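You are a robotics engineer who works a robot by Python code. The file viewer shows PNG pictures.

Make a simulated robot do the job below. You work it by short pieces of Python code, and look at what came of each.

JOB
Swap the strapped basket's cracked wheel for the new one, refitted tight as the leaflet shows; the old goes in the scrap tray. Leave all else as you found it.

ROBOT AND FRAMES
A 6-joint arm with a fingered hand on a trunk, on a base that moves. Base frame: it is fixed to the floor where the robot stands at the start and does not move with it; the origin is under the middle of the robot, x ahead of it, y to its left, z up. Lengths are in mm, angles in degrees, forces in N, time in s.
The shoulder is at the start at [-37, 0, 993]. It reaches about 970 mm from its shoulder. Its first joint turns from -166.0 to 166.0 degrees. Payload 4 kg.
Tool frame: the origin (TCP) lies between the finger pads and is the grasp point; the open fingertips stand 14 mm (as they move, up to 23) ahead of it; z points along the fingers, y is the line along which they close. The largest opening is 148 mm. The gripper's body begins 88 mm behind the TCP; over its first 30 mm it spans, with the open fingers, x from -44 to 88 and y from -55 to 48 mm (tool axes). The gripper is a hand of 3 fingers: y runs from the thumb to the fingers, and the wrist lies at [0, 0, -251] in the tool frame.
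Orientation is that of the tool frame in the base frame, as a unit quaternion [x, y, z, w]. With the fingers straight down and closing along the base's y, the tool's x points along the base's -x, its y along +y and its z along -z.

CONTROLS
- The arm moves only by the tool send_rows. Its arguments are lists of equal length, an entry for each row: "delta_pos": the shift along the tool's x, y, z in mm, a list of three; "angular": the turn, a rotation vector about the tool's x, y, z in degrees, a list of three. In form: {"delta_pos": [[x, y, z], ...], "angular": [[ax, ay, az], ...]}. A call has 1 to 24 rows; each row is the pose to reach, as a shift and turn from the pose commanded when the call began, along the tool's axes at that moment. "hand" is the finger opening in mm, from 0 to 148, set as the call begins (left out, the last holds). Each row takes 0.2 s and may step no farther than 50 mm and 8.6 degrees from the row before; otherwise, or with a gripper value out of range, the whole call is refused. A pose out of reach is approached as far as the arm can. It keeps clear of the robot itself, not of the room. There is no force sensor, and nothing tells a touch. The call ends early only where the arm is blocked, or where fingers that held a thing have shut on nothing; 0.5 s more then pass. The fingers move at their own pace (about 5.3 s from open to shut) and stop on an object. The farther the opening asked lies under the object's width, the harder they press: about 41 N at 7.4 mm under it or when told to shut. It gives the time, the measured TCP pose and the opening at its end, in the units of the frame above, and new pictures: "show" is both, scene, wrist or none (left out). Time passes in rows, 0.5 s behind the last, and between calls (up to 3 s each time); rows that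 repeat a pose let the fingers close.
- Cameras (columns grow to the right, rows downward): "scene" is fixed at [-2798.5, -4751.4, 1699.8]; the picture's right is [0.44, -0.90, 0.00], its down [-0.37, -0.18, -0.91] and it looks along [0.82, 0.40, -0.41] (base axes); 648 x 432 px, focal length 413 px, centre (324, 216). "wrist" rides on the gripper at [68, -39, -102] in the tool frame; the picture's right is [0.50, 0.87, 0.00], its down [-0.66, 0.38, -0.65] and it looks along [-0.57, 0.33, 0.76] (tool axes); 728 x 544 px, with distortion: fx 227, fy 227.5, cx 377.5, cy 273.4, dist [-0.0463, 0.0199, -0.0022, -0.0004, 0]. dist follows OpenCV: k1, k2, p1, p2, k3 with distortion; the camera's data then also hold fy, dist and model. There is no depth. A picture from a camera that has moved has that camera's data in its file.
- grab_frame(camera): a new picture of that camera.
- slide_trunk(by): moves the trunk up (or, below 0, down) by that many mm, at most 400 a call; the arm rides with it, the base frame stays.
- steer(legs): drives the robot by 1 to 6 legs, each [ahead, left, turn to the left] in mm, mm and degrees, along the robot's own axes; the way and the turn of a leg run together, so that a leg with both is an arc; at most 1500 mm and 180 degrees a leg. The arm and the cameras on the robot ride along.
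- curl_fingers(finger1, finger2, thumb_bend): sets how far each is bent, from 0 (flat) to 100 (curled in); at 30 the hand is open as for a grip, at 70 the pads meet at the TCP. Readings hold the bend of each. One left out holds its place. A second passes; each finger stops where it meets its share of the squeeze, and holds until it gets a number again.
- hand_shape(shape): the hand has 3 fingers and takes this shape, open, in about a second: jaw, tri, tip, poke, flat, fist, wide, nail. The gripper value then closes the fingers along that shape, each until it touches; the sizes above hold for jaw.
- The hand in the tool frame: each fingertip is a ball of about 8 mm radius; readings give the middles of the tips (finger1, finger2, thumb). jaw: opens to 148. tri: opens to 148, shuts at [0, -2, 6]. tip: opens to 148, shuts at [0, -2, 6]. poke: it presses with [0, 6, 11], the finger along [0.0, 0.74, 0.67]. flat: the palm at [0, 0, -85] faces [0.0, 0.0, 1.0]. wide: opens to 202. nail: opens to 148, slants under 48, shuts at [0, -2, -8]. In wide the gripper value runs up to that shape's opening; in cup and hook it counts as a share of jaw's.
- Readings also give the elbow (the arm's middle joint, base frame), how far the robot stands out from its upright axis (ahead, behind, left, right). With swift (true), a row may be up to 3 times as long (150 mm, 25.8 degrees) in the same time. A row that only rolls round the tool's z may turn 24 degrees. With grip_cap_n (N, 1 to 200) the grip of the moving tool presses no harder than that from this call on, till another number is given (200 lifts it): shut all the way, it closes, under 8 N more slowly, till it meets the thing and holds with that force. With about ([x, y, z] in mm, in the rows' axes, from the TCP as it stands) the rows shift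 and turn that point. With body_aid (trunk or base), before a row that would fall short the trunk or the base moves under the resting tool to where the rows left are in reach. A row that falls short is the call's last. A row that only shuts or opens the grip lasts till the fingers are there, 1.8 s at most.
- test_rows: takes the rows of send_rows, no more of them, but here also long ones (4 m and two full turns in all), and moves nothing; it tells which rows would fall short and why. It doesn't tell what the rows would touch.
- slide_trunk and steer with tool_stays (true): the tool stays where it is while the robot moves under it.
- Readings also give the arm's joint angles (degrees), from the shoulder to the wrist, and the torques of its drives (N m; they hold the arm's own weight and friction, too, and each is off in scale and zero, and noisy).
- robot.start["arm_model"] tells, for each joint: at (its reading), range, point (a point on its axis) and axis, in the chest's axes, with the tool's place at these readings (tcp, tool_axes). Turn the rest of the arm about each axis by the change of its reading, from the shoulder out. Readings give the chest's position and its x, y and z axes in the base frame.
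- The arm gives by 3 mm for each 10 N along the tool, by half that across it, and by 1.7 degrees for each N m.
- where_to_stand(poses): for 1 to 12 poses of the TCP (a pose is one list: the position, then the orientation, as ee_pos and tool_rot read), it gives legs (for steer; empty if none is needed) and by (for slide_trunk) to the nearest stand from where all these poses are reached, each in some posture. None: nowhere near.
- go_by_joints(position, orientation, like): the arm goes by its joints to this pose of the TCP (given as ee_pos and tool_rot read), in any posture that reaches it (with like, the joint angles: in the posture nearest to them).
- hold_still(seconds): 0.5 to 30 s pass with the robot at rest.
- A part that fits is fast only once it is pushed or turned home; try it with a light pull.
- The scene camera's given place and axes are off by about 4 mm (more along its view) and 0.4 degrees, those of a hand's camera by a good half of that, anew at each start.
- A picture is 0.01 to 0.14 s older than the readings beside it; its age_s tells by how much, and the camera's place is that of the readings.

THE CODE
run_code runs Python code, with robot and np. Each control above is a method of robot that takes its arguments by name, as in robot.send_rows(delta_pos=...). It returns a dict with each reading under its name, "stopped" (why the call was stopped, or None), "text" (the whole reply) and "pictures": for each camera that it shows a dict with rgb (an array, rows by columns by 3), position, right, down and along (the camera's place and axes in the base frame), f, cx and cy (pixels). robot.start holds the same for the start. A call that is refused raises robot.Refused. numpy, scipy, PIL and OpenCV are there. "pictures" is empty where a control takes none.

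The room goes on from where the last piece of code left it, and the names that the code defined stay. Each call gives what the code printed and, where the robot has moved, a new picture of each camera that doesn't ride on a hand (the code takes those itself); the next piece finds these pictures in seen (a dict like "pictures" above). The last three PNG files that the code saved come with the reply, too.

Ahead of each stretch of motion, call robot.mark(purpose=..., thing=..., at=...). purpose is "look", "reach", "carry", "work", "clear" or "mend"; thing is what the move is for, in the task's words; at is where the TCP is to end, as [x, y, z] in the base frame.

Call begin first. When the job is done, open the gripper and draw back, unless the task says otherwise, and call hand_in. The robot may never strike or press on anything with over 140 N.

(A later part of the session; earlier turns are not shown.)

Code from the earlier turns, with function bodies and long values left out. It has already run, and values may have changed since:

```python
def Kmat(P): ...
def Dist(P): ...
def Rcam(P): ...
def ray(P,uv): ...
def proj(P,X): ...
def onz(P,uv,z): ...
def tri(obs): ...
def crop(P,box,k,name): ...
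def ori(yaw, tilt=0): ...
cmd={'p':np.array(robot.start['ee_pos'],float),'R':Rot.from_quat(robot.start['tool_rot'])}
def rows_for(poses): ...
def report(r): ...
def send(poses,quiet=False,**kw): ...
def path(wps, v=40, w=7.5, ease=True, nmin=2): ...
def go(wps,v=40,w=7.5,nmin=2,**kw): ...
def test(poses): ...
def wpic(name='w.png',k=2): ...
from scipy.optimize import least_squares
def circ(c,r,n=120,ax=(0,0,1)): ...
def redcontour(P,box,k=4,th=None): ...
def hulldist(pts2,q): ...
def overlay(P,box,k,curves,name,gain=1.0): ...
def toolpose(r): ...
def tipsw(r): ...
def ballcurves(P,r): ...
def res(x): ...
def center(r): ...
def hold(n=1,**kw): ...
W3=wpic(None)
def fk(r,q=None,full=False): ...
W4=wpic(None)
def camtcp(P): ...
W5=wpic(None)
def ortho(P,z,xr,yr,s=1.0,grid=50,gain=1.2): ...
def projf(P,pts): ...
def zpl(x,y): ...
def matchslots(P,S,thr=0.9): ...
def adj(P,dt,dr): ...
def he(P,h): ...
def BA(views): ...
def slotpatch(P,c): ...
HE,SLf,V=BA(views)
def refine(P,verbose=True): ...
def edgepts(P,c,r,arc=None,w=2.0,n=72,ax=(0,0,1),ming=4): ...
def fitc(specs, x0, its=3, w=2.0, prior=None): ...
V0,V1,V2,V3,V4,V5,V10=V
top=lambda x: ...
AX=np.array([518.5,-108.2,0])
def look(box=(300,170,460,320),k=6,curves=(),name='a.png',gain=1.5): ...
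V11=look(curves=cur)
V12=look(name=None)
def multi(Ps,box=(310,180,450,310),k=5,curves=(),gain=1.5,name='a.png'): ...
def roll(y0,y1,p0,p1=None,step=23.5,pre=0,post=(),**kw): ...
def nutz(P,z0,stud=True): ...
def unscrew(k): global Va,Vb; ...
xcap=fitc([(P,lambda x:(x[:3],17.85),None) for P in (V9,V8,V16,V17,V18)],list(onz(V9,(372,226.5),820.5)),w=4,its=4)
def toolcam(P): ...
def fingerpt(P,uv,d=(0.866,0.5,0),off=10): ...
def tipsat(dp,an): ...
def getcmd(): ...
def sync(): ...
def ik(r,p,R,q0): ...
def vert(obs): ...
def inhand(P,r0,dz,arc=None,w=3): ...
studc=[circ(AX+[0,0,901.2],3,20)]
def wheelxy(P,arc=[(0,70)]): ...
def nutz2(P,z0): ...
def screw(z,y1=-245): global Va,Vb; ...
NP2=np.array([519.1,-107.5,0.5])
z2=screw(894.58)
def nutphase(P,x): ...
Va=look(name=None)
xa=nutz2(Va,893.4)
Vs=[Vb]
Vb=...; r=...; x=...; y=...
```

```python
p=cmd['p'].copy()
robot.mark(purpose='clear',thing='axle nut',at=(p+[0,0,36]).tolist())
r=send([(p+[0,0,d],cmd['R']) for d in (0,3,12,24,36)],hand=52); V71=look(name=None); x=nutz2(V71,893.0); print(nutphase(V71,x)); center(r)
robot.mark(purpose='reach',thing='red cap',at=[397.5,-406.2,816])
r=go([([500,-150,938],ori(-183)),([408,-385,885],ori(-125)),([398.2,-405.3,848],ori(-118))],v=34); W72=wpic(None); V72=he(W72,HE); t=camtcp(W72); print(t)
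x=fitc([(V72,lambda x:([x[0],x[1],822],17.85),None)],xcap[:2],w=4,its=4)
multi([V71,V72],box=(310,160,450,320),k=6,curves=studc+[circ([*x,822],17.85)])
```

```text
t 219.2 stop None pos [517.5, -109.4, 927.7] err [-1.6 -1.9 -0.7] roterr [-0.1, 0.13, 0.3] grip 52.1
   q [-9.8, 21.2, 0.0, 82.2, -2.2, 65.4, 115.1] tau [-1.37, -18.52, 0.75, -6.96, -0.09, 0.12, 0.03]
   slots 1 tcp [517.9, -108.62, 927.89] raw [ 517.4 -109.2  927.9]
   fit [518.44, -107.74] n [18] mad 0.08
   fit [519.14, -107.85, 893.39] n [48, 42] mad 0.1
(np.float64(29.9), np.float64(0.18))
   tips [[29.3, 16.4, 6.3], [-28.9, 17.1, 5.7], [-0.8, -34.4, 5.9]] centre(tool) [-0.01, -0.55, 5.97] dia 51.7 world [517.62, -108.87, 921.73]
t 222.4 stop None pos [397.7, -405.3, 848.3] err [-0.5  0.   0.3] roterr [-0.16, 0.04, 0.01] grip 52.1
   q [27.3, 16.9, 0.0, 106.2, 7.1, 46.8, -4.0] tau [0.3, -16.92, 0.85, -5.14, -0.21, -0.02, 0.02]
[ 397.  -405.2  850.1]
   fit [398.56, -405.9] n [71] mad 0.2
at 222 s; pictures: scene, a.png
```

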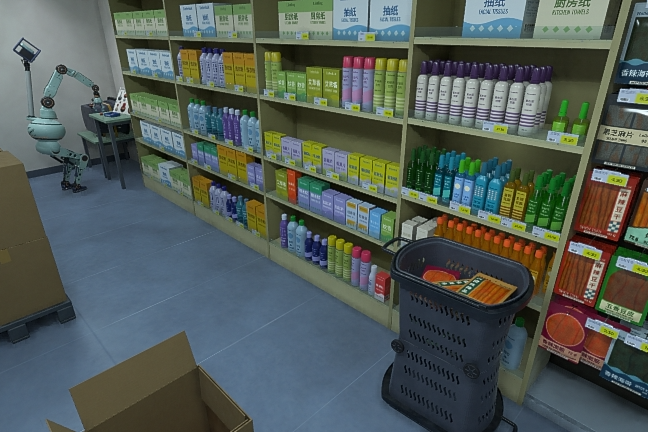

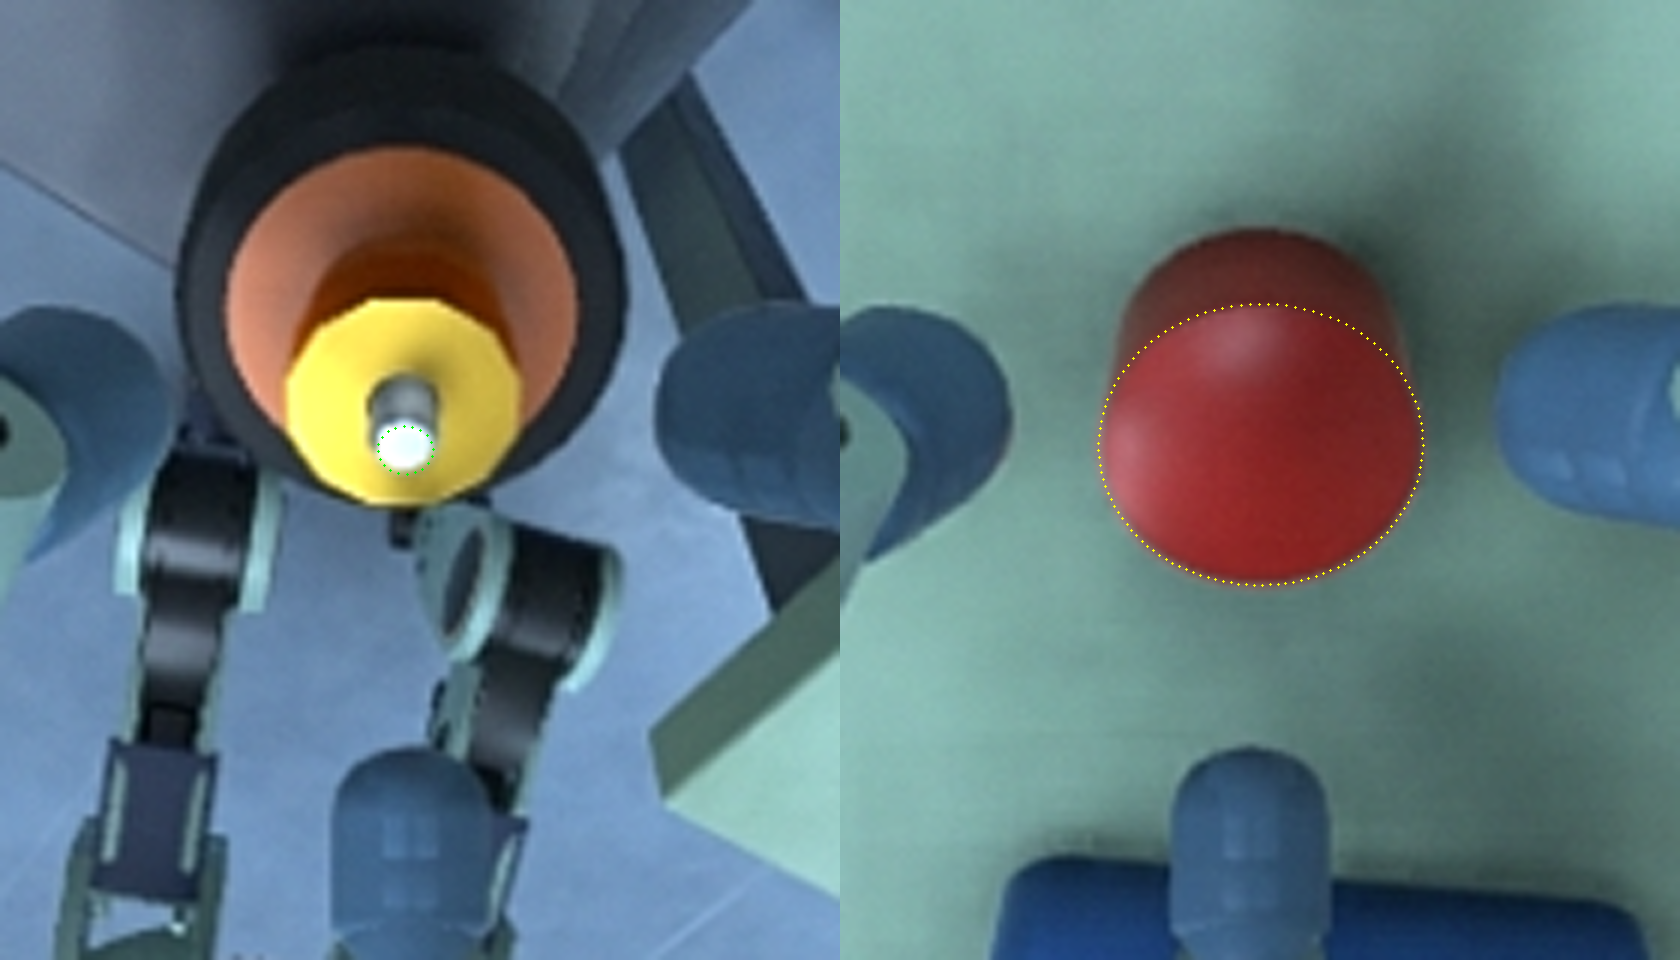

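```python
print('original nut from a like view'); nutz(V10,893.2)
p=cmd['p']+[1.0,-0.5,0];p[2]=0
r=send([(p+[0,0,z],cmd['R']) for z in (841,829,820,816.5)],hand=46); W73=wpic(None); V73=he(W73,HE); t=camtcp(W73); print(t)
x=inhand(V73,17.85,4.5,w=4); d=np.r_[(x-t)[:2],0]
if np.linalg.norm(d)<3.5:
    p=cmd['p']+d*0.8
    r=send([(p,cmd['R'])]*3,hand=0,grip_cap_n=35); center(r); W74=wpic(None); inhand(he(W74,HE),17.85,4.5)
    robot.mark(purpose='carry',thing='red cap',at=[518.5,-108.3,898])
    pc=AX+[0.4,0.7,0]
    r=go([(p+[1,3,30],ori(-118)),([430,-330,900],ori(-105)),([505,-150,942],ori(-72)),(pc+[0,-1,933],ori(-65)),(pc+[0,0,921],ori(-65))],v=34); V75=look(name=None); center(r)
    x=inhand(V75,17.85,4.5); print('reference, cap as first found'); V4r=refine(W4); inhand(V4r,17.85,5.5); inhand(refine(W3),17.85,5.5)
    multi([W74,V75],box=(310,160,450,320),k=6,curves=studc)
```

```text
original nut from a like view
   fit [518.2, -108.14, 893.14] n [18, 47] mad 0.19
   fit [518.2, -108.19, 893.19] n [48, 47] mad 0.19
t 223.7 stop None pos [398.6, -408.7, 816.3] err [-0.6 -2.9 -0.2] roterr [0.06, -0.1, 0.1] grip 45.7
   q [27.2, 20.2, 0.0, 107.1, 7.9, 42.6, -4.8] tau [0.0, -15.97, 0.8, -4.42, 0.0, -0.11, 0.02]
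[ 398.7 -408.2  817.3]
   fit [397.29, -406.47, 820.92] n [71] mad 0.11
   part-tcp [-1.4, 1.76, 3.64] part-axle [-121.21, -298.27]
t 224.8 stop None pos [396.1, -405.1, 815.9] err [-2.  -0.7 -0.6] roterr [-0.1, -0.06, 0.01] grip 28.9
   q [26.9, 20.1, 0.0, 107.4, 7.5, 42.4, -4.2] tau [0.69, -16.61, 1.04, -5.8, -0.08, 0.07, -0.01]
   tips [[20.2, 10.2, 5.3], [-17.8, 12.2, 5.6], [-0.4, -20.4, 5.7]] centre(tool) [0.67, 1.11, 5.53] dia 27.1 world [397.4, -405.04, 810.37]
   fit [398.88, -406.6, 822.34] n [72] mad 0.11
   part-tcp [2.17, -0.44, 5.13] part-axle [-119.62, -298.4]
t 228.1 stop None pos [519.0, -108.7, 920.6] err [ 0.1 -1.2 -0.4] roterr [-0.1, 0.06, -0.19] grip 29.9
   q [-9.9, 21.7, 0.0, 82.6, -2.3, 64.5, -14.4] tau [-0.67, -19.47, 0.91, -6.55, -0.06, -0.02, -0.01]
   slots 9 tcp [518.42, -108.66, 921.54] raw [ 519.  -109.1  921.7]
   tips [[20.5, 12.5, 5.5], [-18.9, 11.0, 5.4], [-0.1, -18.8, 5.4]] centre(tool) [1.14, 2.81, 5.43] dia 27.3 world [521.07, -106.49, 915.16]
   fit [521.35, -107.95, 926.29] n [72] mad 0.2
   part-tcp [2.93, 0.72, 4.75] part-axle [2.85, 0.25]
reference, cap as first found
   slots 7 tcp [519.01, -108.07, 897.02] raw [ 520.3 -108.1  896.5]
   fit [519.14, -108.11, 902.88] n [71] mad 0.19
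   part-tcp [0.13, -0.04, 5.86] part-axle [0.64, 0.09]
   slots 6 tcp [521.64, -109.15, 896.92] raw [ 521.2 -109.2  897.8]
   fit [519.03, -108.09, 903.07] n [71] mad 0.19
   part-tcp [-2.61, 1.06, 6.14] part-axle [0.53, 0.11]
at 228 s; pictures: scene, a.png
```

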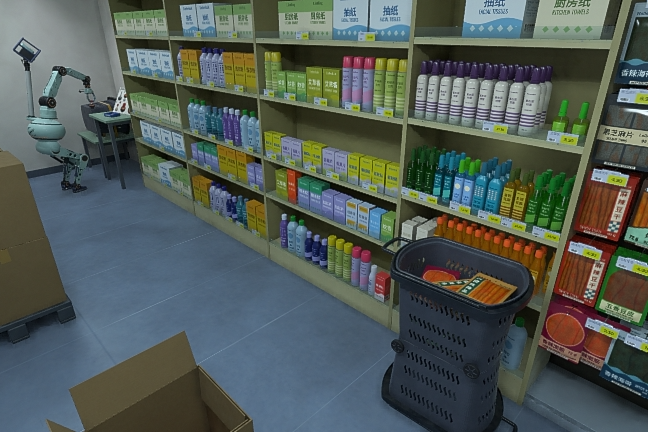

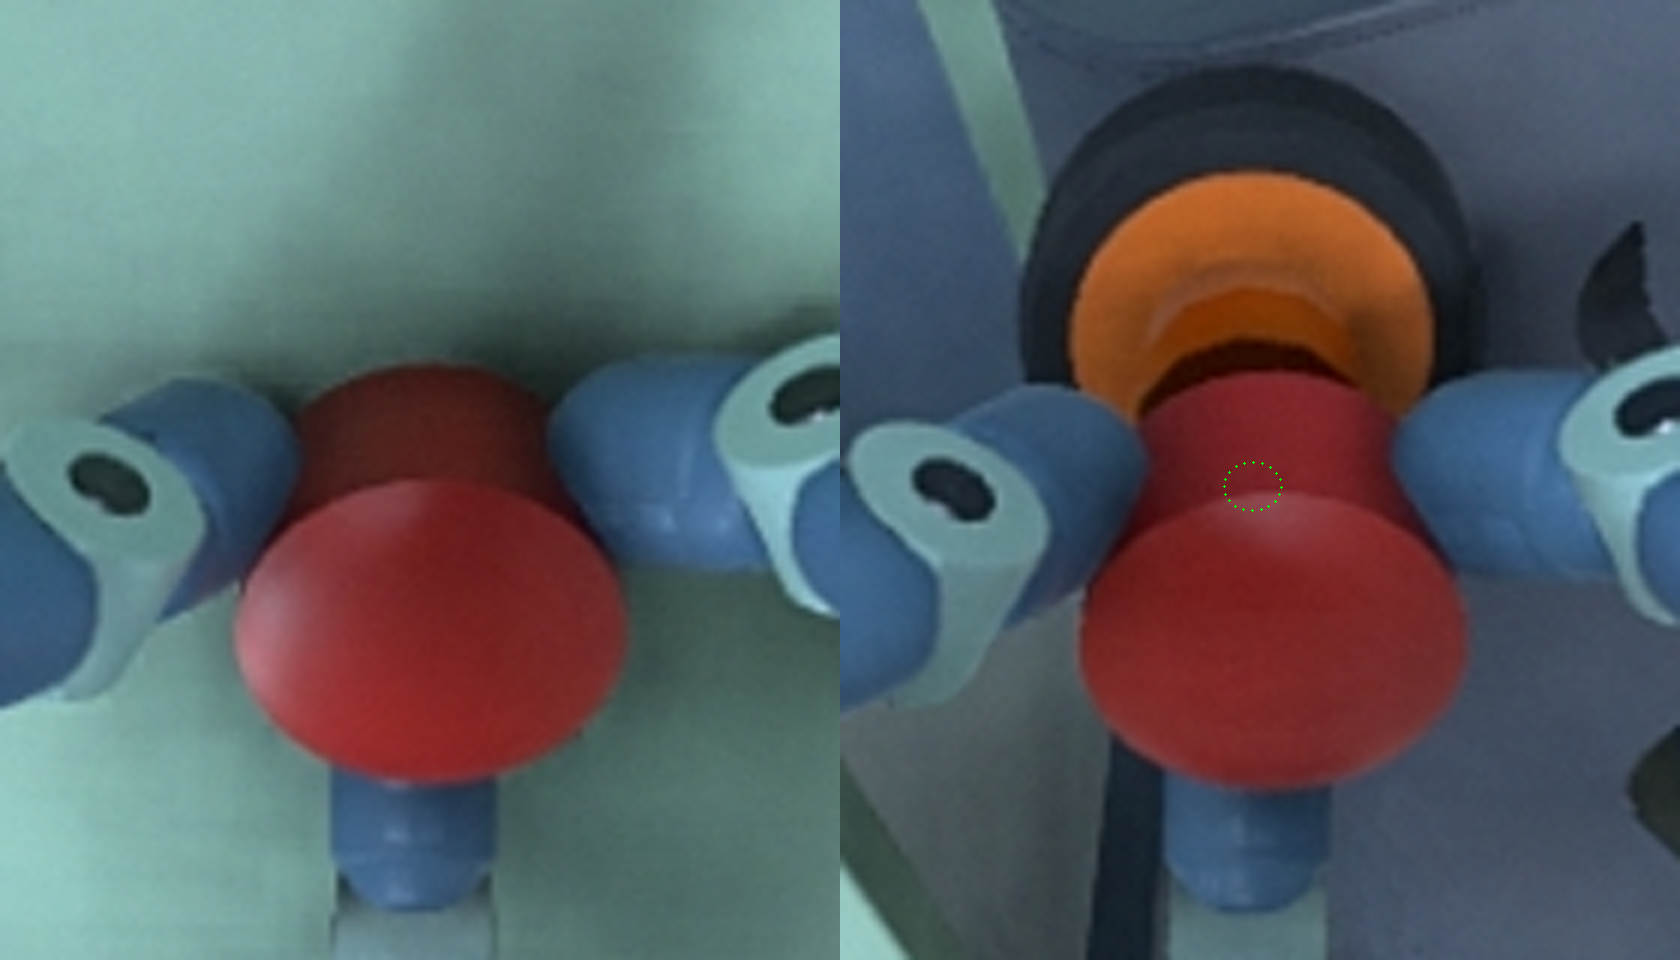

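```python
def capfit(P):
    x=inhand(P,17.85,5); 
    b=fitc([(P,lambda y:([y[0],y[1],x[2]-20.4],17.85),[(0,42)])],x[:2],w=2.5)
    return x,b
xr,br=capfit(V4r); x,b=capfit(V75); print('top err',x[:2]-xr[:2],'rim err',b-br)
e=0.5*((x[:2]-xr[:2])+(b-br))
pc[:2]-=e
r=send([(pc+[0,0,z],cmd['R']) for z in (918,913,909.5)]); V76=look(name=None); x,b=capfit(V76); center(r); print('top err',x[:2]-xr[:2],'rim err',b-br)
multi([V4r,V76],box=(310,160,450,320),k=6)
```

```text
fit [519.14, -108.11, 902.87] n [71] mad 0.19
   part-tcp [0.13, -0.05, 5.85] part-axle [0.64, 0.09]
   fit [519.34, -108.18] n [17] mad 0.16
   fit [521.35, -107.95, 926.3] n [72] mad 0.2
   part-tcp [2.93, 0.72, 4.75] part-axle [2.85, 0.25]
   fit [521.04, -107.87] n [17] mad 0.11
top err [2.2 0.2] rim err [1.7 0.3]
t 229.0 stop None pos [517.1, -106.7, 910.3] err [0.1 1.  0.8] roterr [-0.1, 0.06, -0.25] grip 29.9
   q [-9.9, 22.1, 0.0, 83.9, -2.4, 63.0, -14.2] tau [-1.48, -19.19, 1.15, -6.38, -0.14, 0.04, 0.05]
   slots 6 tcp [517.06, -107.92, 910.9] raw [ 517.8 -107.2  911.8]
   fit [520.01, -107.07, 915.71] n [72] mad 0.21
   part-tcp [2.95, 0.85, 4.81] part-axle [1.51, 1.13]
   fit [519.68, -106.98] n [16] mad 0.27
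   tips [[20.5, 12.5, 5.5], [-18.9, 11.0, 5.4], [-0.1, -18.8, 5.4]] centre(tool) [1.14, 2.81, 5.43] dia 27.3 world [519.17, -104.5, 904.86]
top err [0.9 1. ] rim err [0.3 1.2]
at 229 s; pictures: scene, a.png
```

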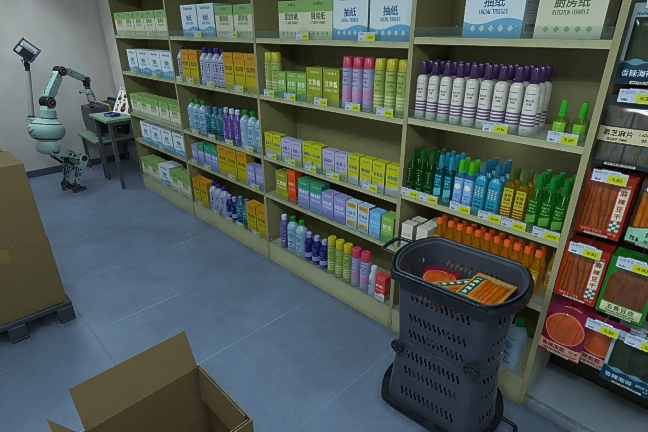

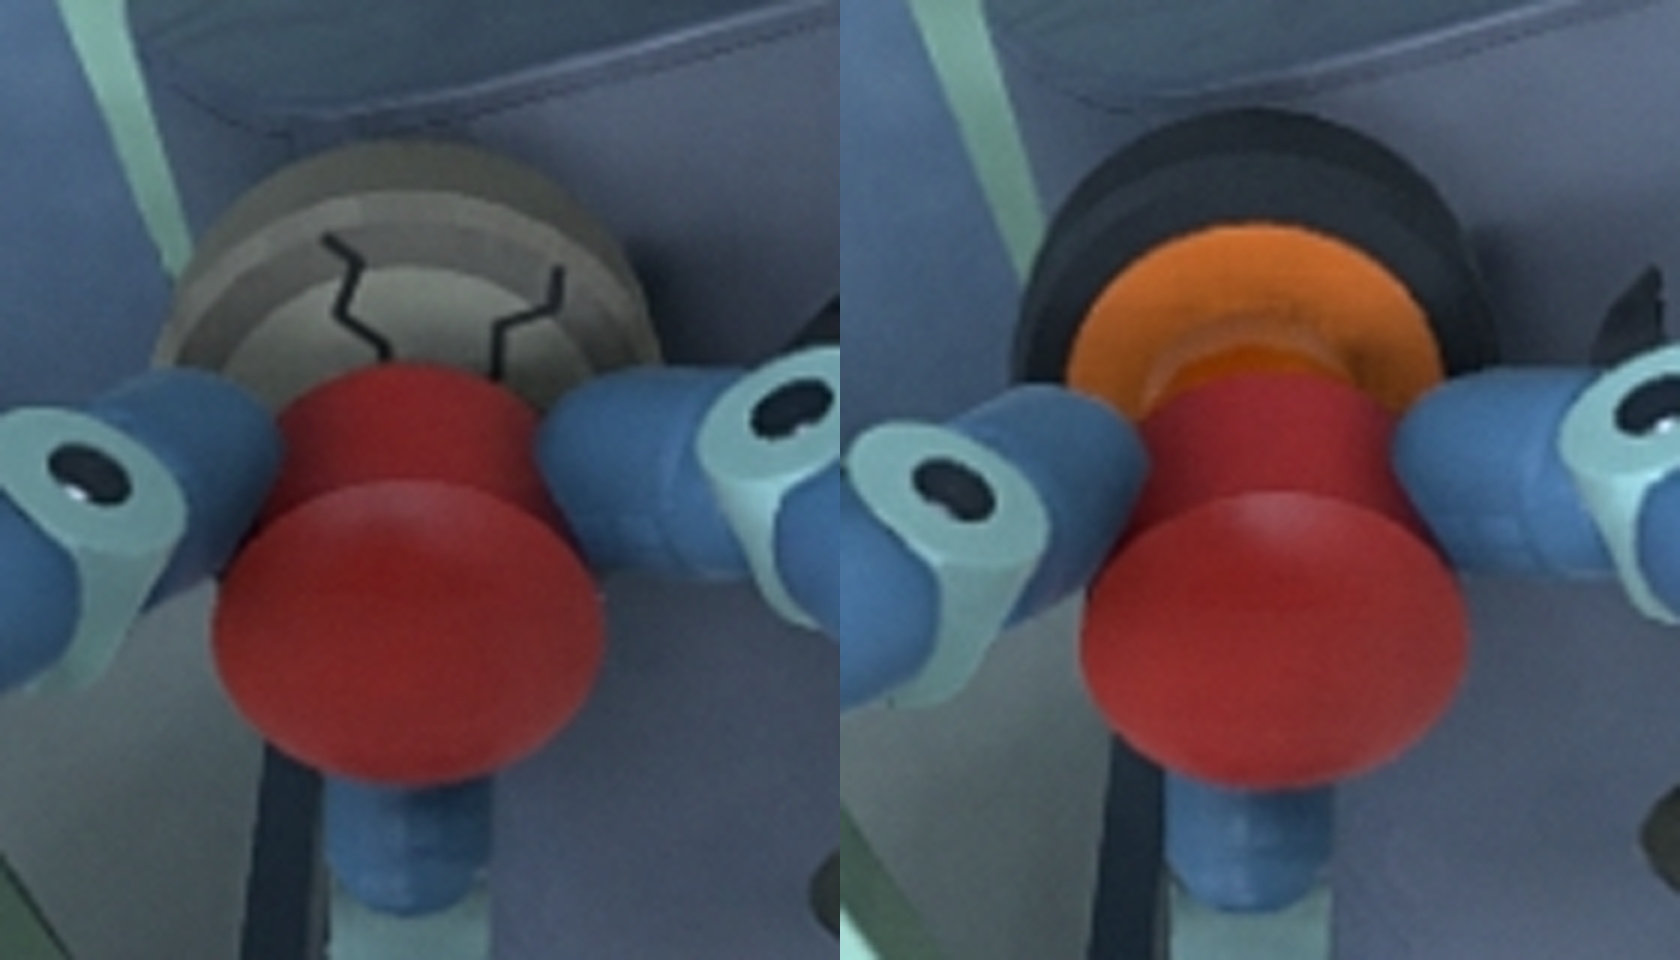

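```python
pc[:2]-=[0.6,1.0]
robot.mark(purpose='work',thing='red cap',at=(pc+[0,0,897]).tolist())
r=send([(pc+[0,0,z],cmd['R']) for z in (908.5,906.5,904,902)]); V77=look(name=None); x,b=capfit(V77); center(r); print('top err',x-xr,'rim err',b-br)
if x[2]<909.5:
    r=send([(pc+[0,0,z],cmd['R']) for z in (899.5,897,895,893)]); V78=look(name=None); x,b=capfit(V78); center(r); print('top err',x-xr,'rim err',b-br)
    multi([V77,V78],box=(310,160,450,320),k=6)
else: multi([V77],box=(310,160,450,320),k=6)
```

```text
t 230.2 stop None pos [516.4, -109.0, 905.0] err [ 0.  -0.3  3. ] roterr [-0.06, -0.1, -0.25] grip 30.0
   q [-9.7, 22.0, 0.0, 84.8, -2.3, 61.9, -14.3] tau [-1.39, -16.69, 0.99, -4.54, 0.13, 0.04, -0.01]
   slots 8 tcp [515.47, -110.01, 905.98] raw [ 515.5 -110.6  905. ]
   fit [517.0, -108.23, 912.23] n [72] mad 0.12
   part-tcp [1.53, 1.78, 6.25] part-axle [-1.5, -0.03]
   fit [517.39, -107.92] n [16] mad 0.14
   tips [[20.6, 10.6, 5.0], [-17.8, 12.4, 5.1], [-0.3, -20.7, 5.0]] centre(tool) [0.91, 1.12, 5.03] dia 27.7 world [517.04, -107.71, 899.97]
top err [-2.1 -0.1  9.4] rim err [-2.   0.3]
at 230 s; pictures: scene, a.png
```

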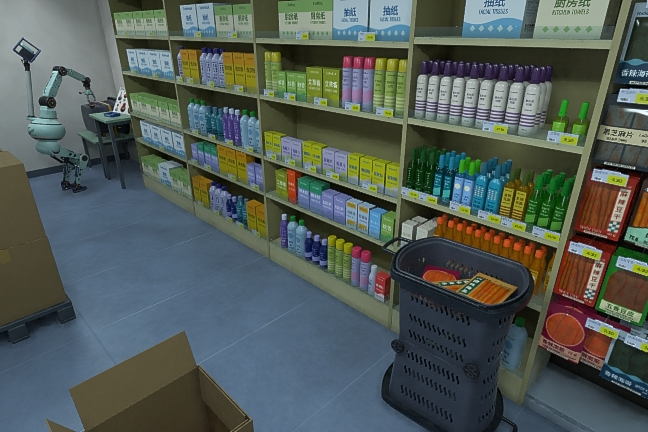

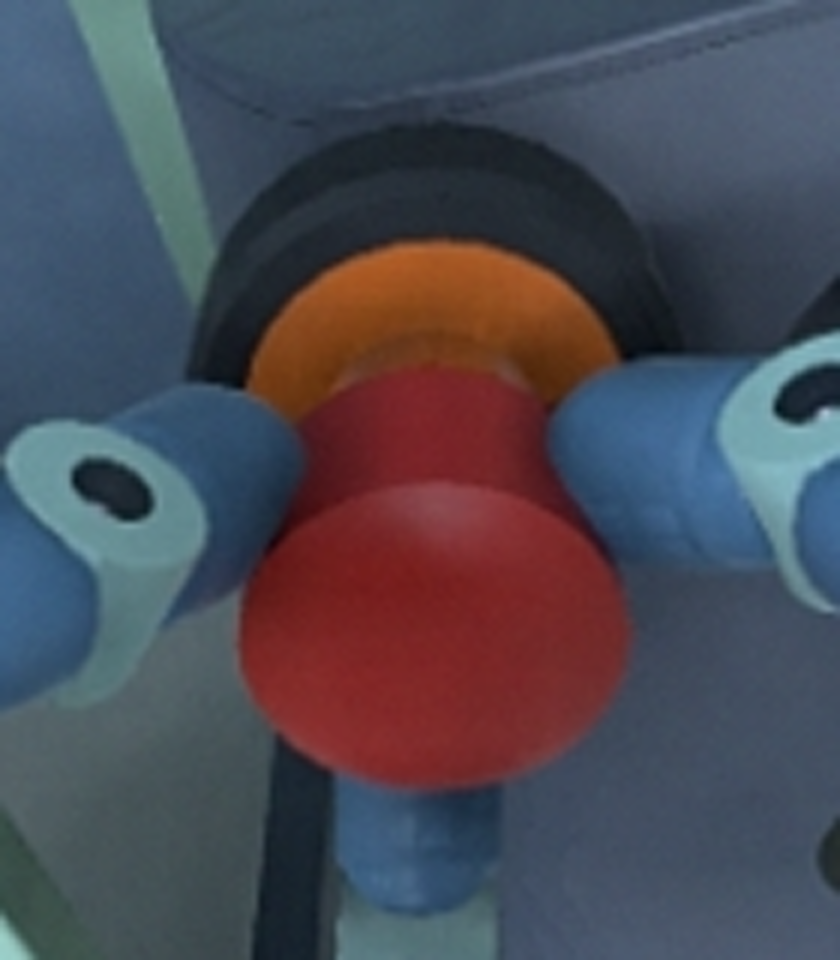

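```python
def capfit5(P,x0,rad=17.85,H=20.4):
    x=np.r_[x0,0,0].astype(float)
    def geo(x):
        ax=np.array([np.tan(np.radians(x[3])),np.tan(np.radians(x[4])),1]);ax/=np.linalg.norm(ax); return x[:3],x[:3]-H*ax,ax
    for it in range(4):
        t,b,ax=geo(x); E1=edgepts(P,t,rad,None,2,144,ax,2); E2=edgepts(P,b,rad,[(0,45)],2,144,ax)
        def res(x):
            t,b,ax=geo(x); return np.r_[hulldist(projf(P,circ(t,rad,180,ax)),E1),hulldist(projf(P,circ(b,rad,180,ax)),E2)]
        f=least_squares(res,x,loss='soft_l1',f_scale=.2); x=f.x
    t,b,ax=geo(x); print('top',np.round(t-AX,2).tolist(),'rim',np.round(b-AX,2).tolist(),'tilt',x[3:],'top-tcp',t-P.get('tcp',camtcp(P)),'mad',round(np.median(abs(f.fun)),2))
    return t,b,ax
V3r=refine(W3);V5r=refine(W5)
for P in (V3r,V4r,V5r,V75,V76,V77): capfit5(P,inhand.__call__(P,17.85,5))
wheelxy(V77,[(0,60)])
multi([V76,V77],box=(330,185,435,300),k=8,gain=1.8)
```

```text
slots 6 tcp [521.64, -109.15, 896.92] raw [ 521.2 -109.2  897.8]
   slots 9 tcp [517.86, -107.38, 942.5] raw [ 517.8 -107.6  943.1]
   fit [519.04, -108.09, 903.06] n [71] mad 0.19
   part-tcp [-2.61, 1.06, 6.14] part-axle [0.54, 0.11]
top [0.81, -0.08, 902.59] rim [0.96, -0.24, 882.19] tilt [-0.4  0.4] top-tcp [-2.3  0.9  5.7] mad 0.11
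   fit [519.14, -108.11, 902.87] n [71] mad 0.19
   part-tcp [0.13, -0.05, 5.85] part-axle [0.64, 0.09]
top [0.84, -0.09, 902.55] rim [0.98, -0.15, 882.15] tilt [-0.4  0.2] top-tcp [ 0.3 -0.2  5.5] mad 0.12
   fit [517.95, -107.24, 948.69] n [71] mad 0.19
   part-tcp [0.09, 0.14, 6.18] part-axle [-0.55, 0.96]
top [-0.18, 0.73, 948.18] rim [-0.05, 0.42, 927.79] tilt [-0.4  0.9] top-tcp [ 0.5 -0.1  5.7] mad 0.11
   fit [521.35, -107.95, 926.3] n [72] mad 0.2
   part-tcp [2.93, 0.72, 4.75] part-axle [2.85, 0.25]
top [2.51, 0.54, 926.87] rim [2.03, 0.42, 906.47] tilt [1.3 0.3] top-tcp [2.6 1.  5.3] mad 0.19
   fit [520.01, -107.07, 915.71] n [72] mad 0.21
   part-tcp [2.95, 0.85, 4.81] part-axle [1.51, 1.13]
top [1.11, 1.44, 916.34] rim [0.65, 1.41, 895.94] tilt [1.3 0.1] top-tcp [2.5 1.2 5.4] mad 0.19
   fit [517.0, -108.23, 912.23] n [72] mad 0.12
   part-tcp [1.53, 1.78, 6.25] part-axle [-1.5, -0.03]
top [-1.26, -0.19, 911.86] rim [-1.01, -0.23, 891.47] tilt [-0.7  0.1] top-tcp [1.8 1.6 5.9] mad 0.2
   fit [518.14, -107.92] n [24] mad 0.11
at 230 s; pictures: a.png
```

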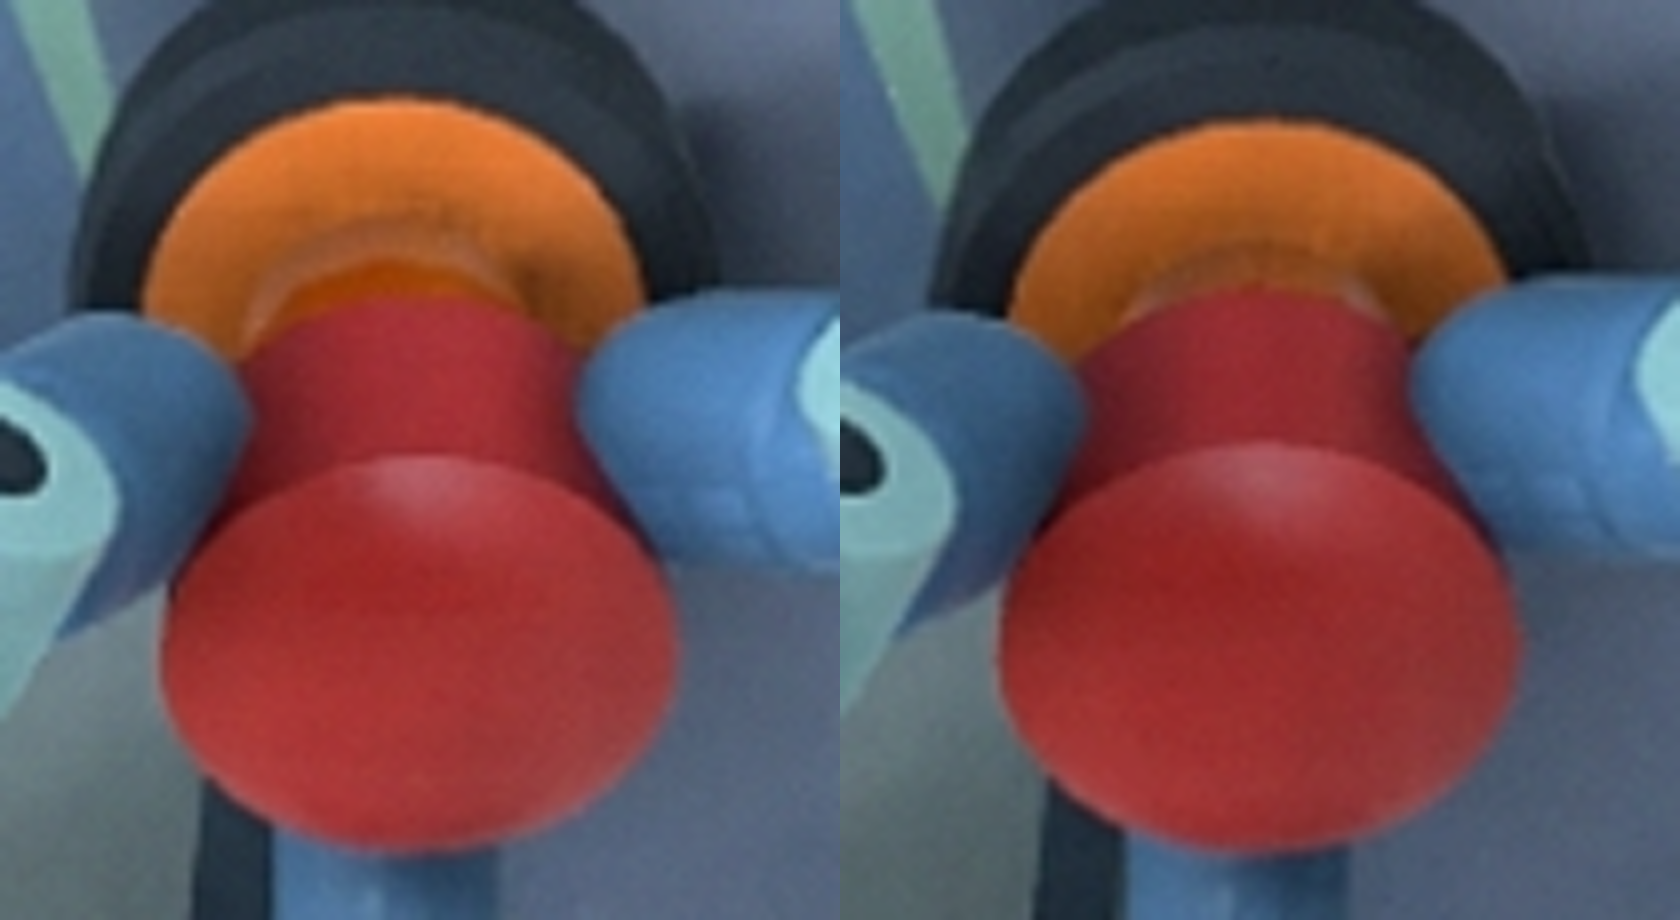

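```python
p0=pc.copy(); pc[:2]+=[1.7,0.4]
r=send([(0.6*p0+0.4*pc+[0,0,904.3],cmd['R']),(pc+[0,0,904.3],cmd['R']),(pc+[0,0,903],cmd['R'])]); V78=look(name=None); center(r); t,b,ax=capfit5(V78,inhand(V78,17.85,5))
multi([V77,V78],box=(330,185,435,300),k=8,gain=1.8)
```

```text
t 231.3 stop None pos [517.5, -108.3, 903.2] err [-0.6  0.   0.2] roterr [-0.1, 0.06, -0.25] grip 30.3
   q [-9.8, 22.5, 0.0, 84.3, -2.3, 62.1, -14.3] tau [-0.97, -19.77, 1.24, -6.38, -0.09, -0.04, -0.06]
   slots 8 tcp [517.27, -109.01, 903.78] raw [ 516.9 -108.1  903.1]
   tips [[20.6, 10.6, 5.0], [-17.8, 12.4, 5.1], [-0.3, -20.7, 5.0]] centre(tool) [0.91, 1.12, 5.03] dia 27.7 world [518.13, -107.01, 898.16]
   fit [519.02, -107.3, 909.54] n [72] mad 0.12
   part-tcp [1.75, 1.72, 5.76] part-axle [0.52, 0.9]
top [0.67, 0.82, 909.34] rim [0.67, 0.62, 888.94] tilt [0.  0.5] top-tcp [1.9 1.6 5.6] mad 0.11
at 231 s; pictures: scene, a.png
```

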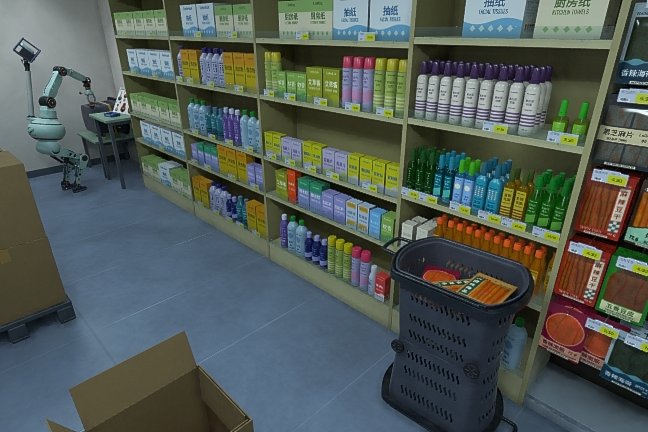

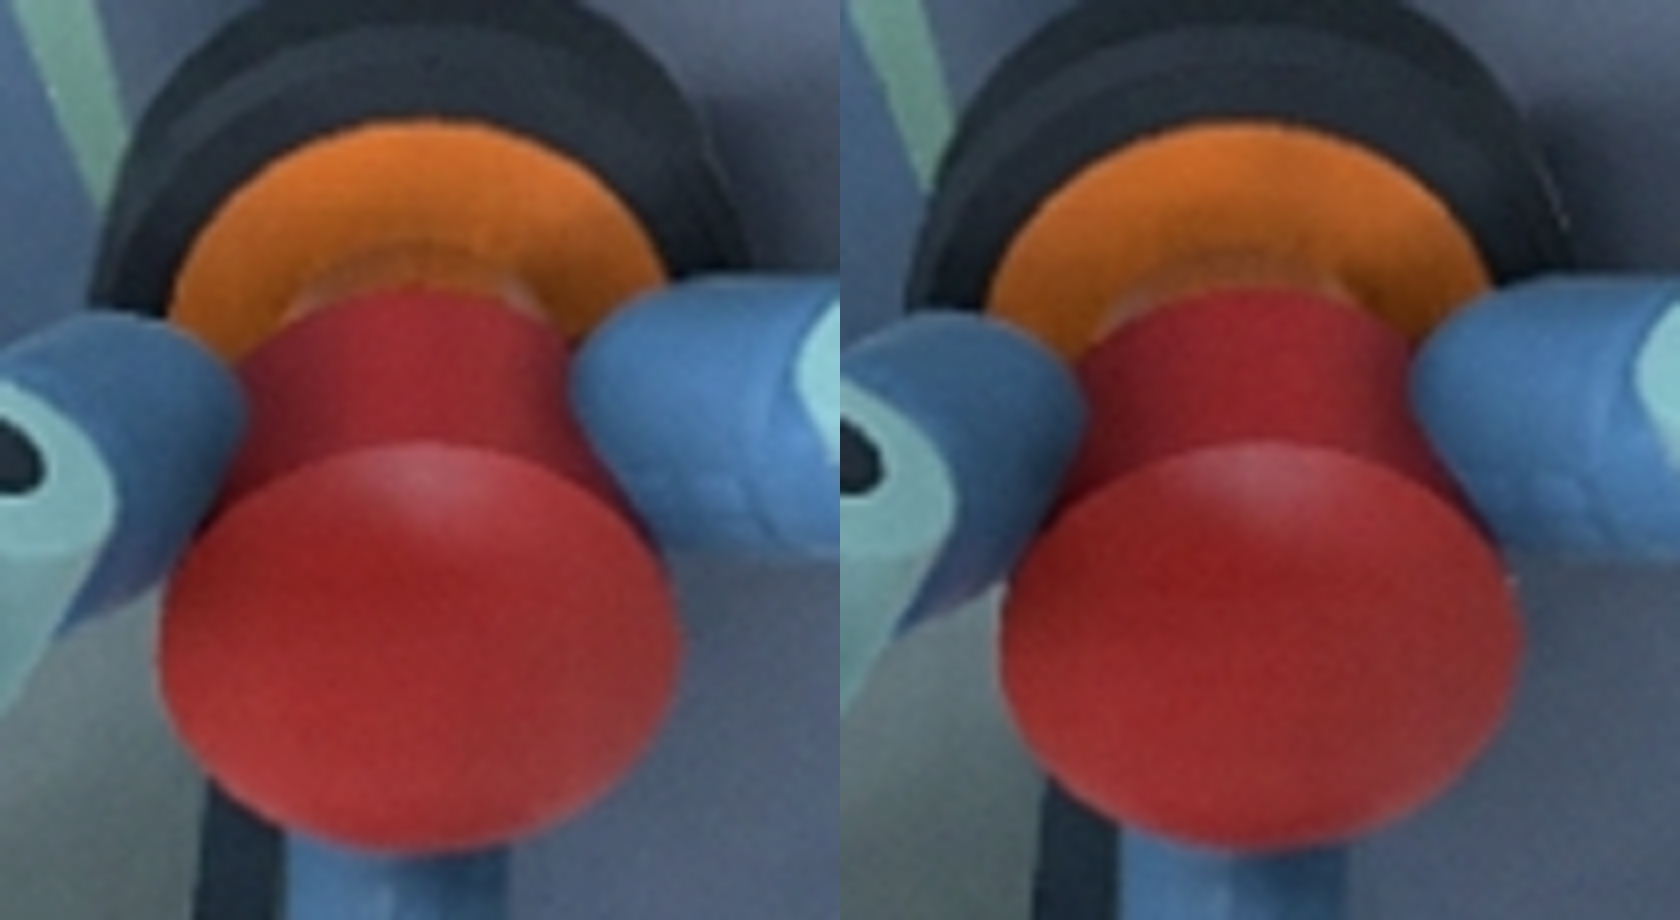

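```python
pc[:2]+=[0.1,-0.6]
r=send([(pc+[0,0,z],cmd['R']) for z in (901,898.5,896,894,892)]); V79=look(name=None); center(r); t,b,ax=capfit5(V79,inhand(V79,17.85,5.5))
multi([V4r,V79],box=(330,185,435,300),k=8,gain=1.8)
```

```text
t 232.4 stop None pos [518.3, -109.4, 897.6] err [ 0.1 -0.5  5.6] roterr [-0.03, -0.25, -0.25] grip 30.4
   q [-9.6, 23.0, 0.0, 84.8, -2.3, 60.9, -14.5] tau [-1.16, -13.11, 0.93, -3.38, -0.1, -0.26, -0.03]
   slots 7 tcp [517.92, -109.88, 897.19] raw [ 518.4 -111.2  897.4]
   tips [[20.6, 10.6, 5.0], [-17.8, 12.4, 5.1], [-0.3, -20.7, 5.0]] centre(tool) [0.91, 1.12, 5.03] dia 27.7 world [518.95, -108.11, 892.57]
   fit [519.43, -108.09, 903.78] n [72] mad 0.1
   part-tcp [1.51, 1.79, 6.59] part-axle [0.93, 0.11]
top [1.11, -0.01, 903.49] rim [1.24, -0.07, 883.09] tilt [-0.4  0.2] top-tcp [1.7 1.7 6.3] mad 0.12
at 232 s; pictures: scene, a.png
```

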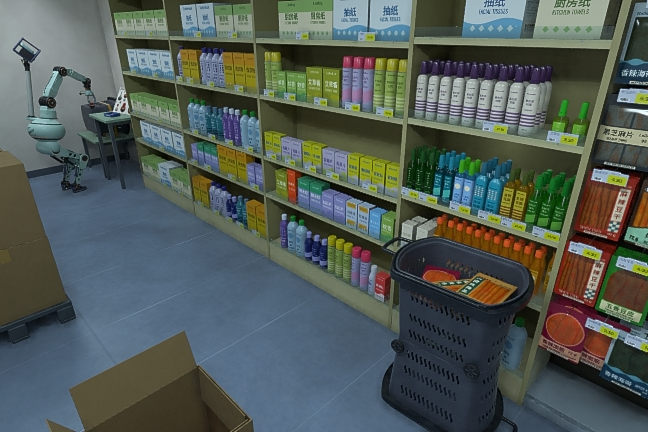

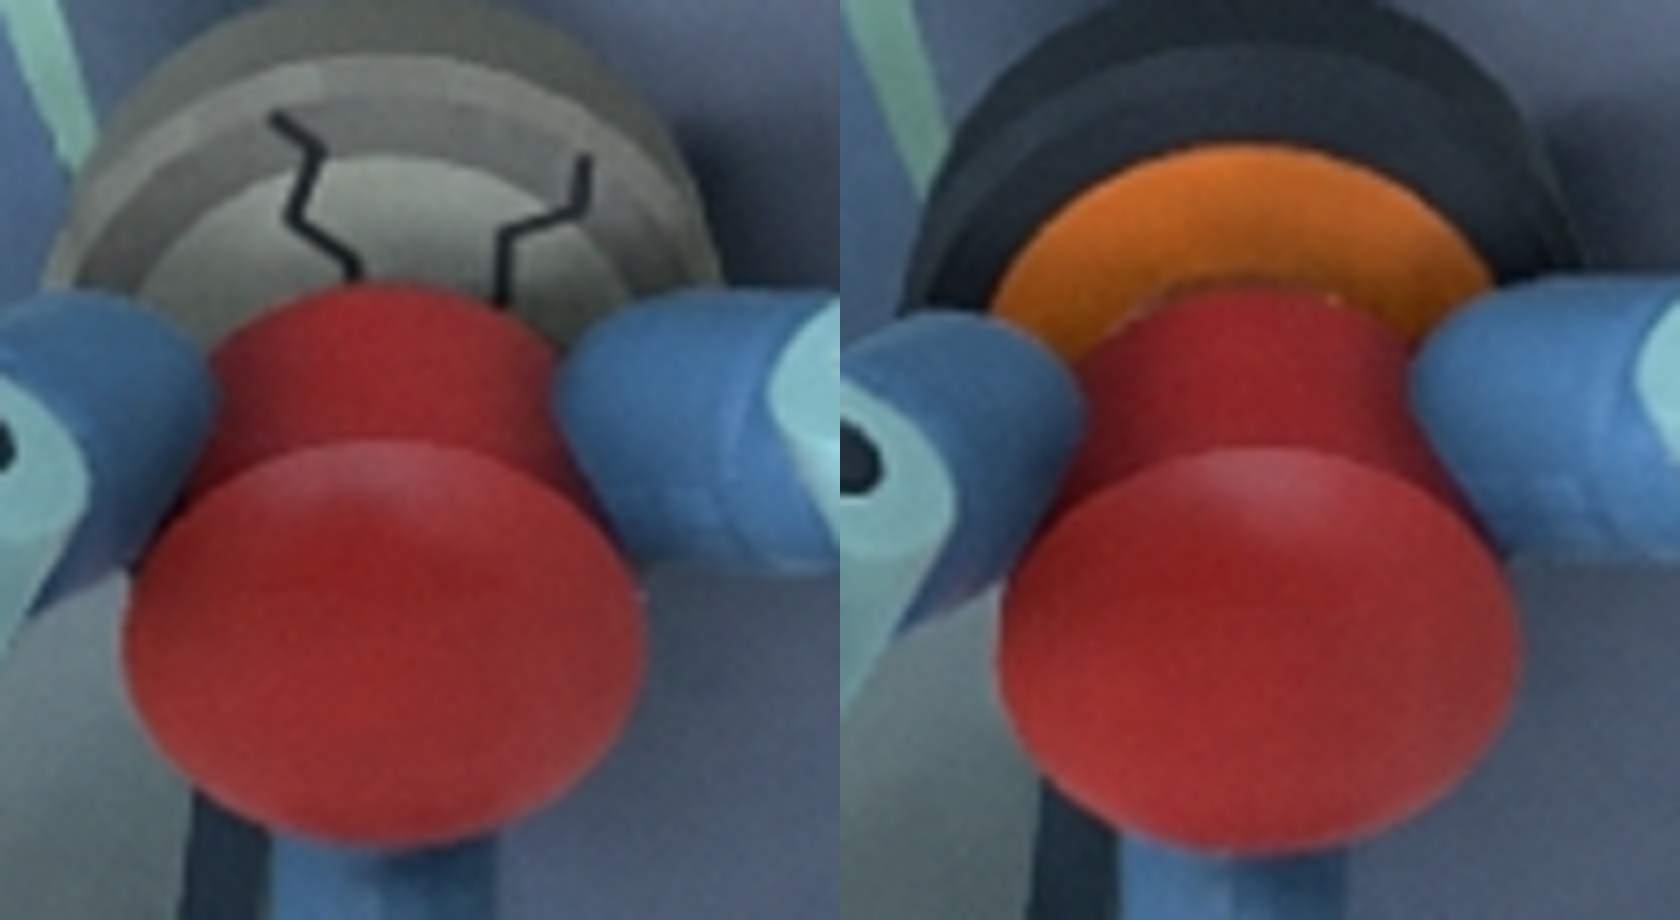

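```python
r=send([(pc+[0,0,z],cmd['R']) for z in (890,888)],grip_cap_n=200); V80=look(name=None); center(r); t,b,ax=capfit5(V80,inhand(V80,17.85,6))
multi([V79,V80],box=(330,185,435,300),k=8,gain=1.8)
```

```text
t 233.0 stop None pos [517.7, -109.7, 895.1] err [-0.5 -0.8  7.1] roterr [0.04, -0.16, -0.19] grip 30.4
   q [-9.6, 23.0, 0.0, 85.0, -2.3, 60.7, -14.5] tau [-1.08, -11.09, 1.25, -1.91, -0.22, -0.27, 0.09]
   slots 7 tcp [517.52, -109.74, 895.83] raw [ 517.6 -109.8  896.1]
   tips [[19.8, 12.8, 5.0], [-17.9, 10.3, 5.7], [-0.3, -20.7, 5.0]] centre(tool) [1.66, 0.91, 5.23] dia 27.4 world [517.84, -107.81, 889.87]
   fit [519.2, -108.19, 902.61] n [72] mad 0.11
   part-tcp [1.68, 1.55, 6.78] part-axle [0.7, 0.01]
top [0.88, -0.13, 902.33] rim [0.98, -0.23, 881.93] tilt [-0.3  0.3] top-tcp [1.9 1.4 6.5] mad 0.11
at 233 s; pictures: scene, a.png
```

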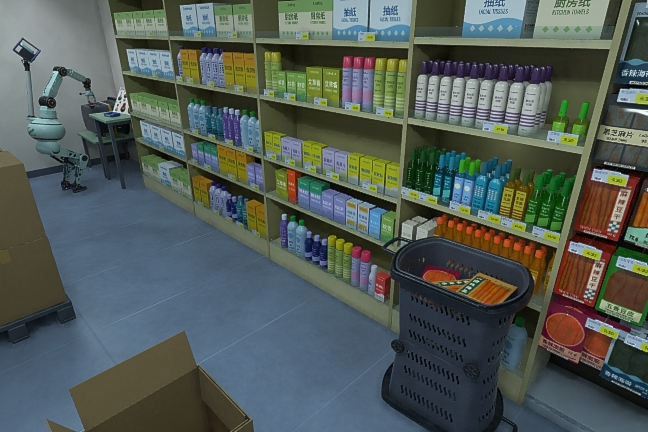

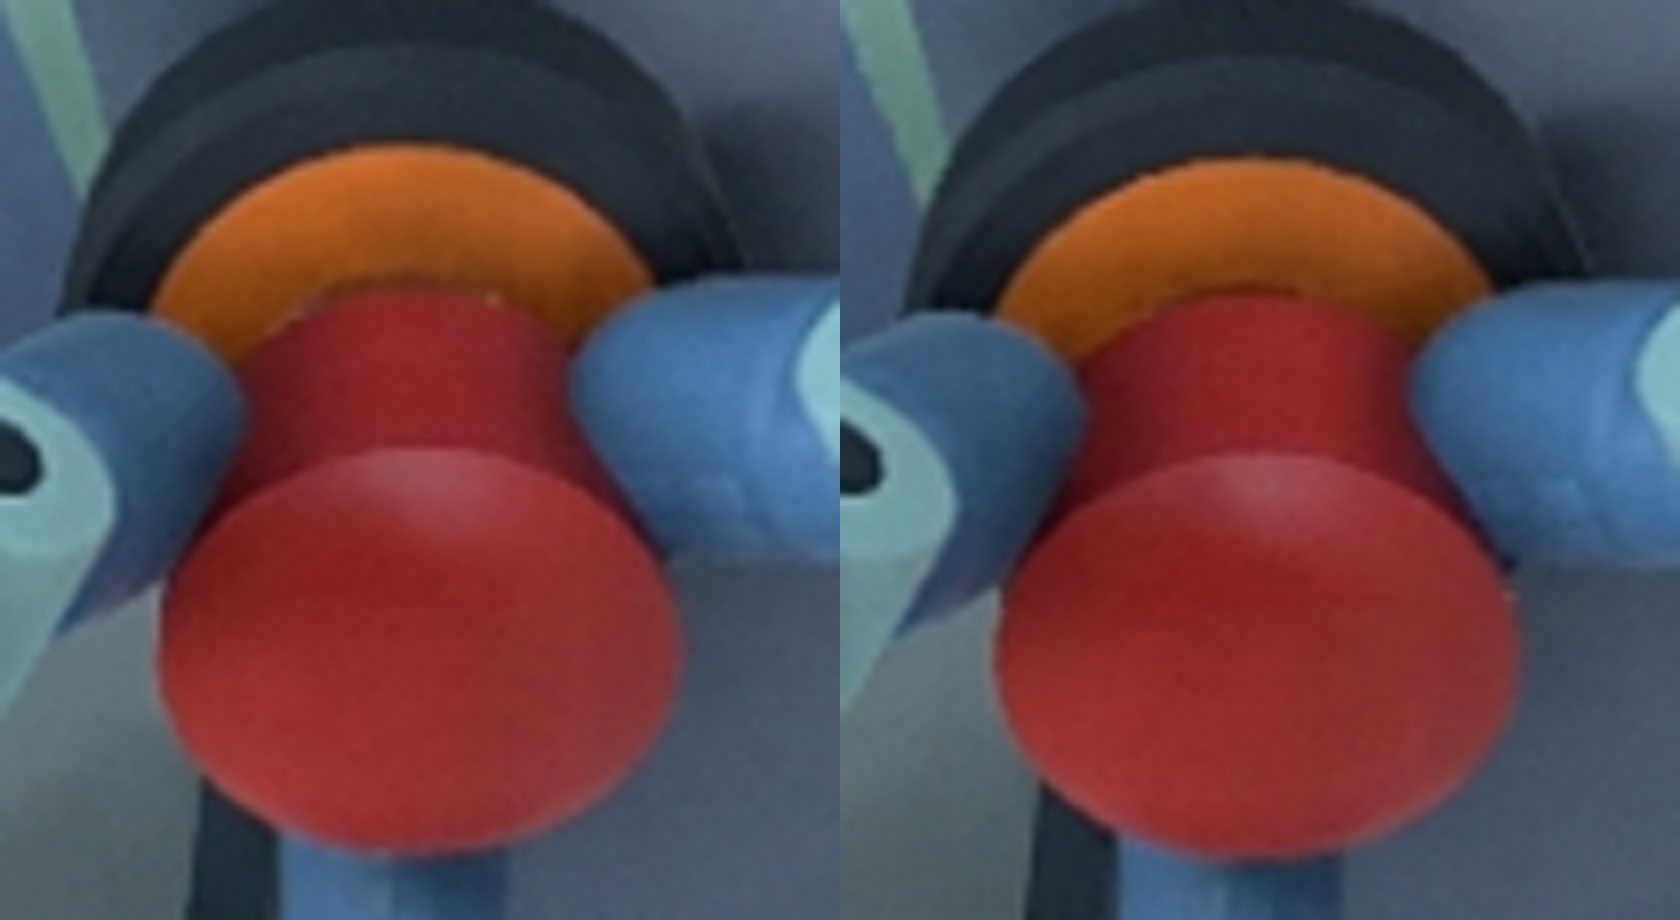

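```python
r=send([(pc+[0,0,z],cmd['R']) for z in (892,895.5,897.3)]); V81=look(name=None); center(r); t,b,ax=capfit5(V81,inhand(V81,17.85,6))
multi([V80,V81],box=(330,185,435,300),k=8,gain=1.8)
```

```text
t 233.8 stop None pos [518.0, -109.2, 896.4] err [-0.2 -0.3 -0.9] roterr [-0.06, -0.1, -0.09] grip 30.3
   q [-9.6, 22.8, 0.0, 84.9, -2.3, 60.9, -14.6] tau [-1.38, -20.47, 1.16, -7.12, -0.23, -0.1, 0.08]
   slots 7 tcp [517.64, -109.72, 896.6] raw [ 517.9 -109.9  896.7]
   tips [[20.4, 10.8, 5.2], [-17.9, 10.3, 5.7], [-0.3, -20.7, 5.0]] centre(tool) [1.38, 0.75, 5.3] dia 27.0 world [518.11, -107.64, 891.1]
   fit [519.11, -108.15, 902.56] n [72] mad 0.19
   part-tcp [1.48, 1.57, 5.96] part-axle [0.61, 0.05]
top [0.84, -0.09, 902.27] rim [0.92, -0.21, 881.87] tilt [-0.2  0.4] top-tcp [1.7 1.4 5.7] mad 0.19
at 234 s; pictures: scene, a.png
```

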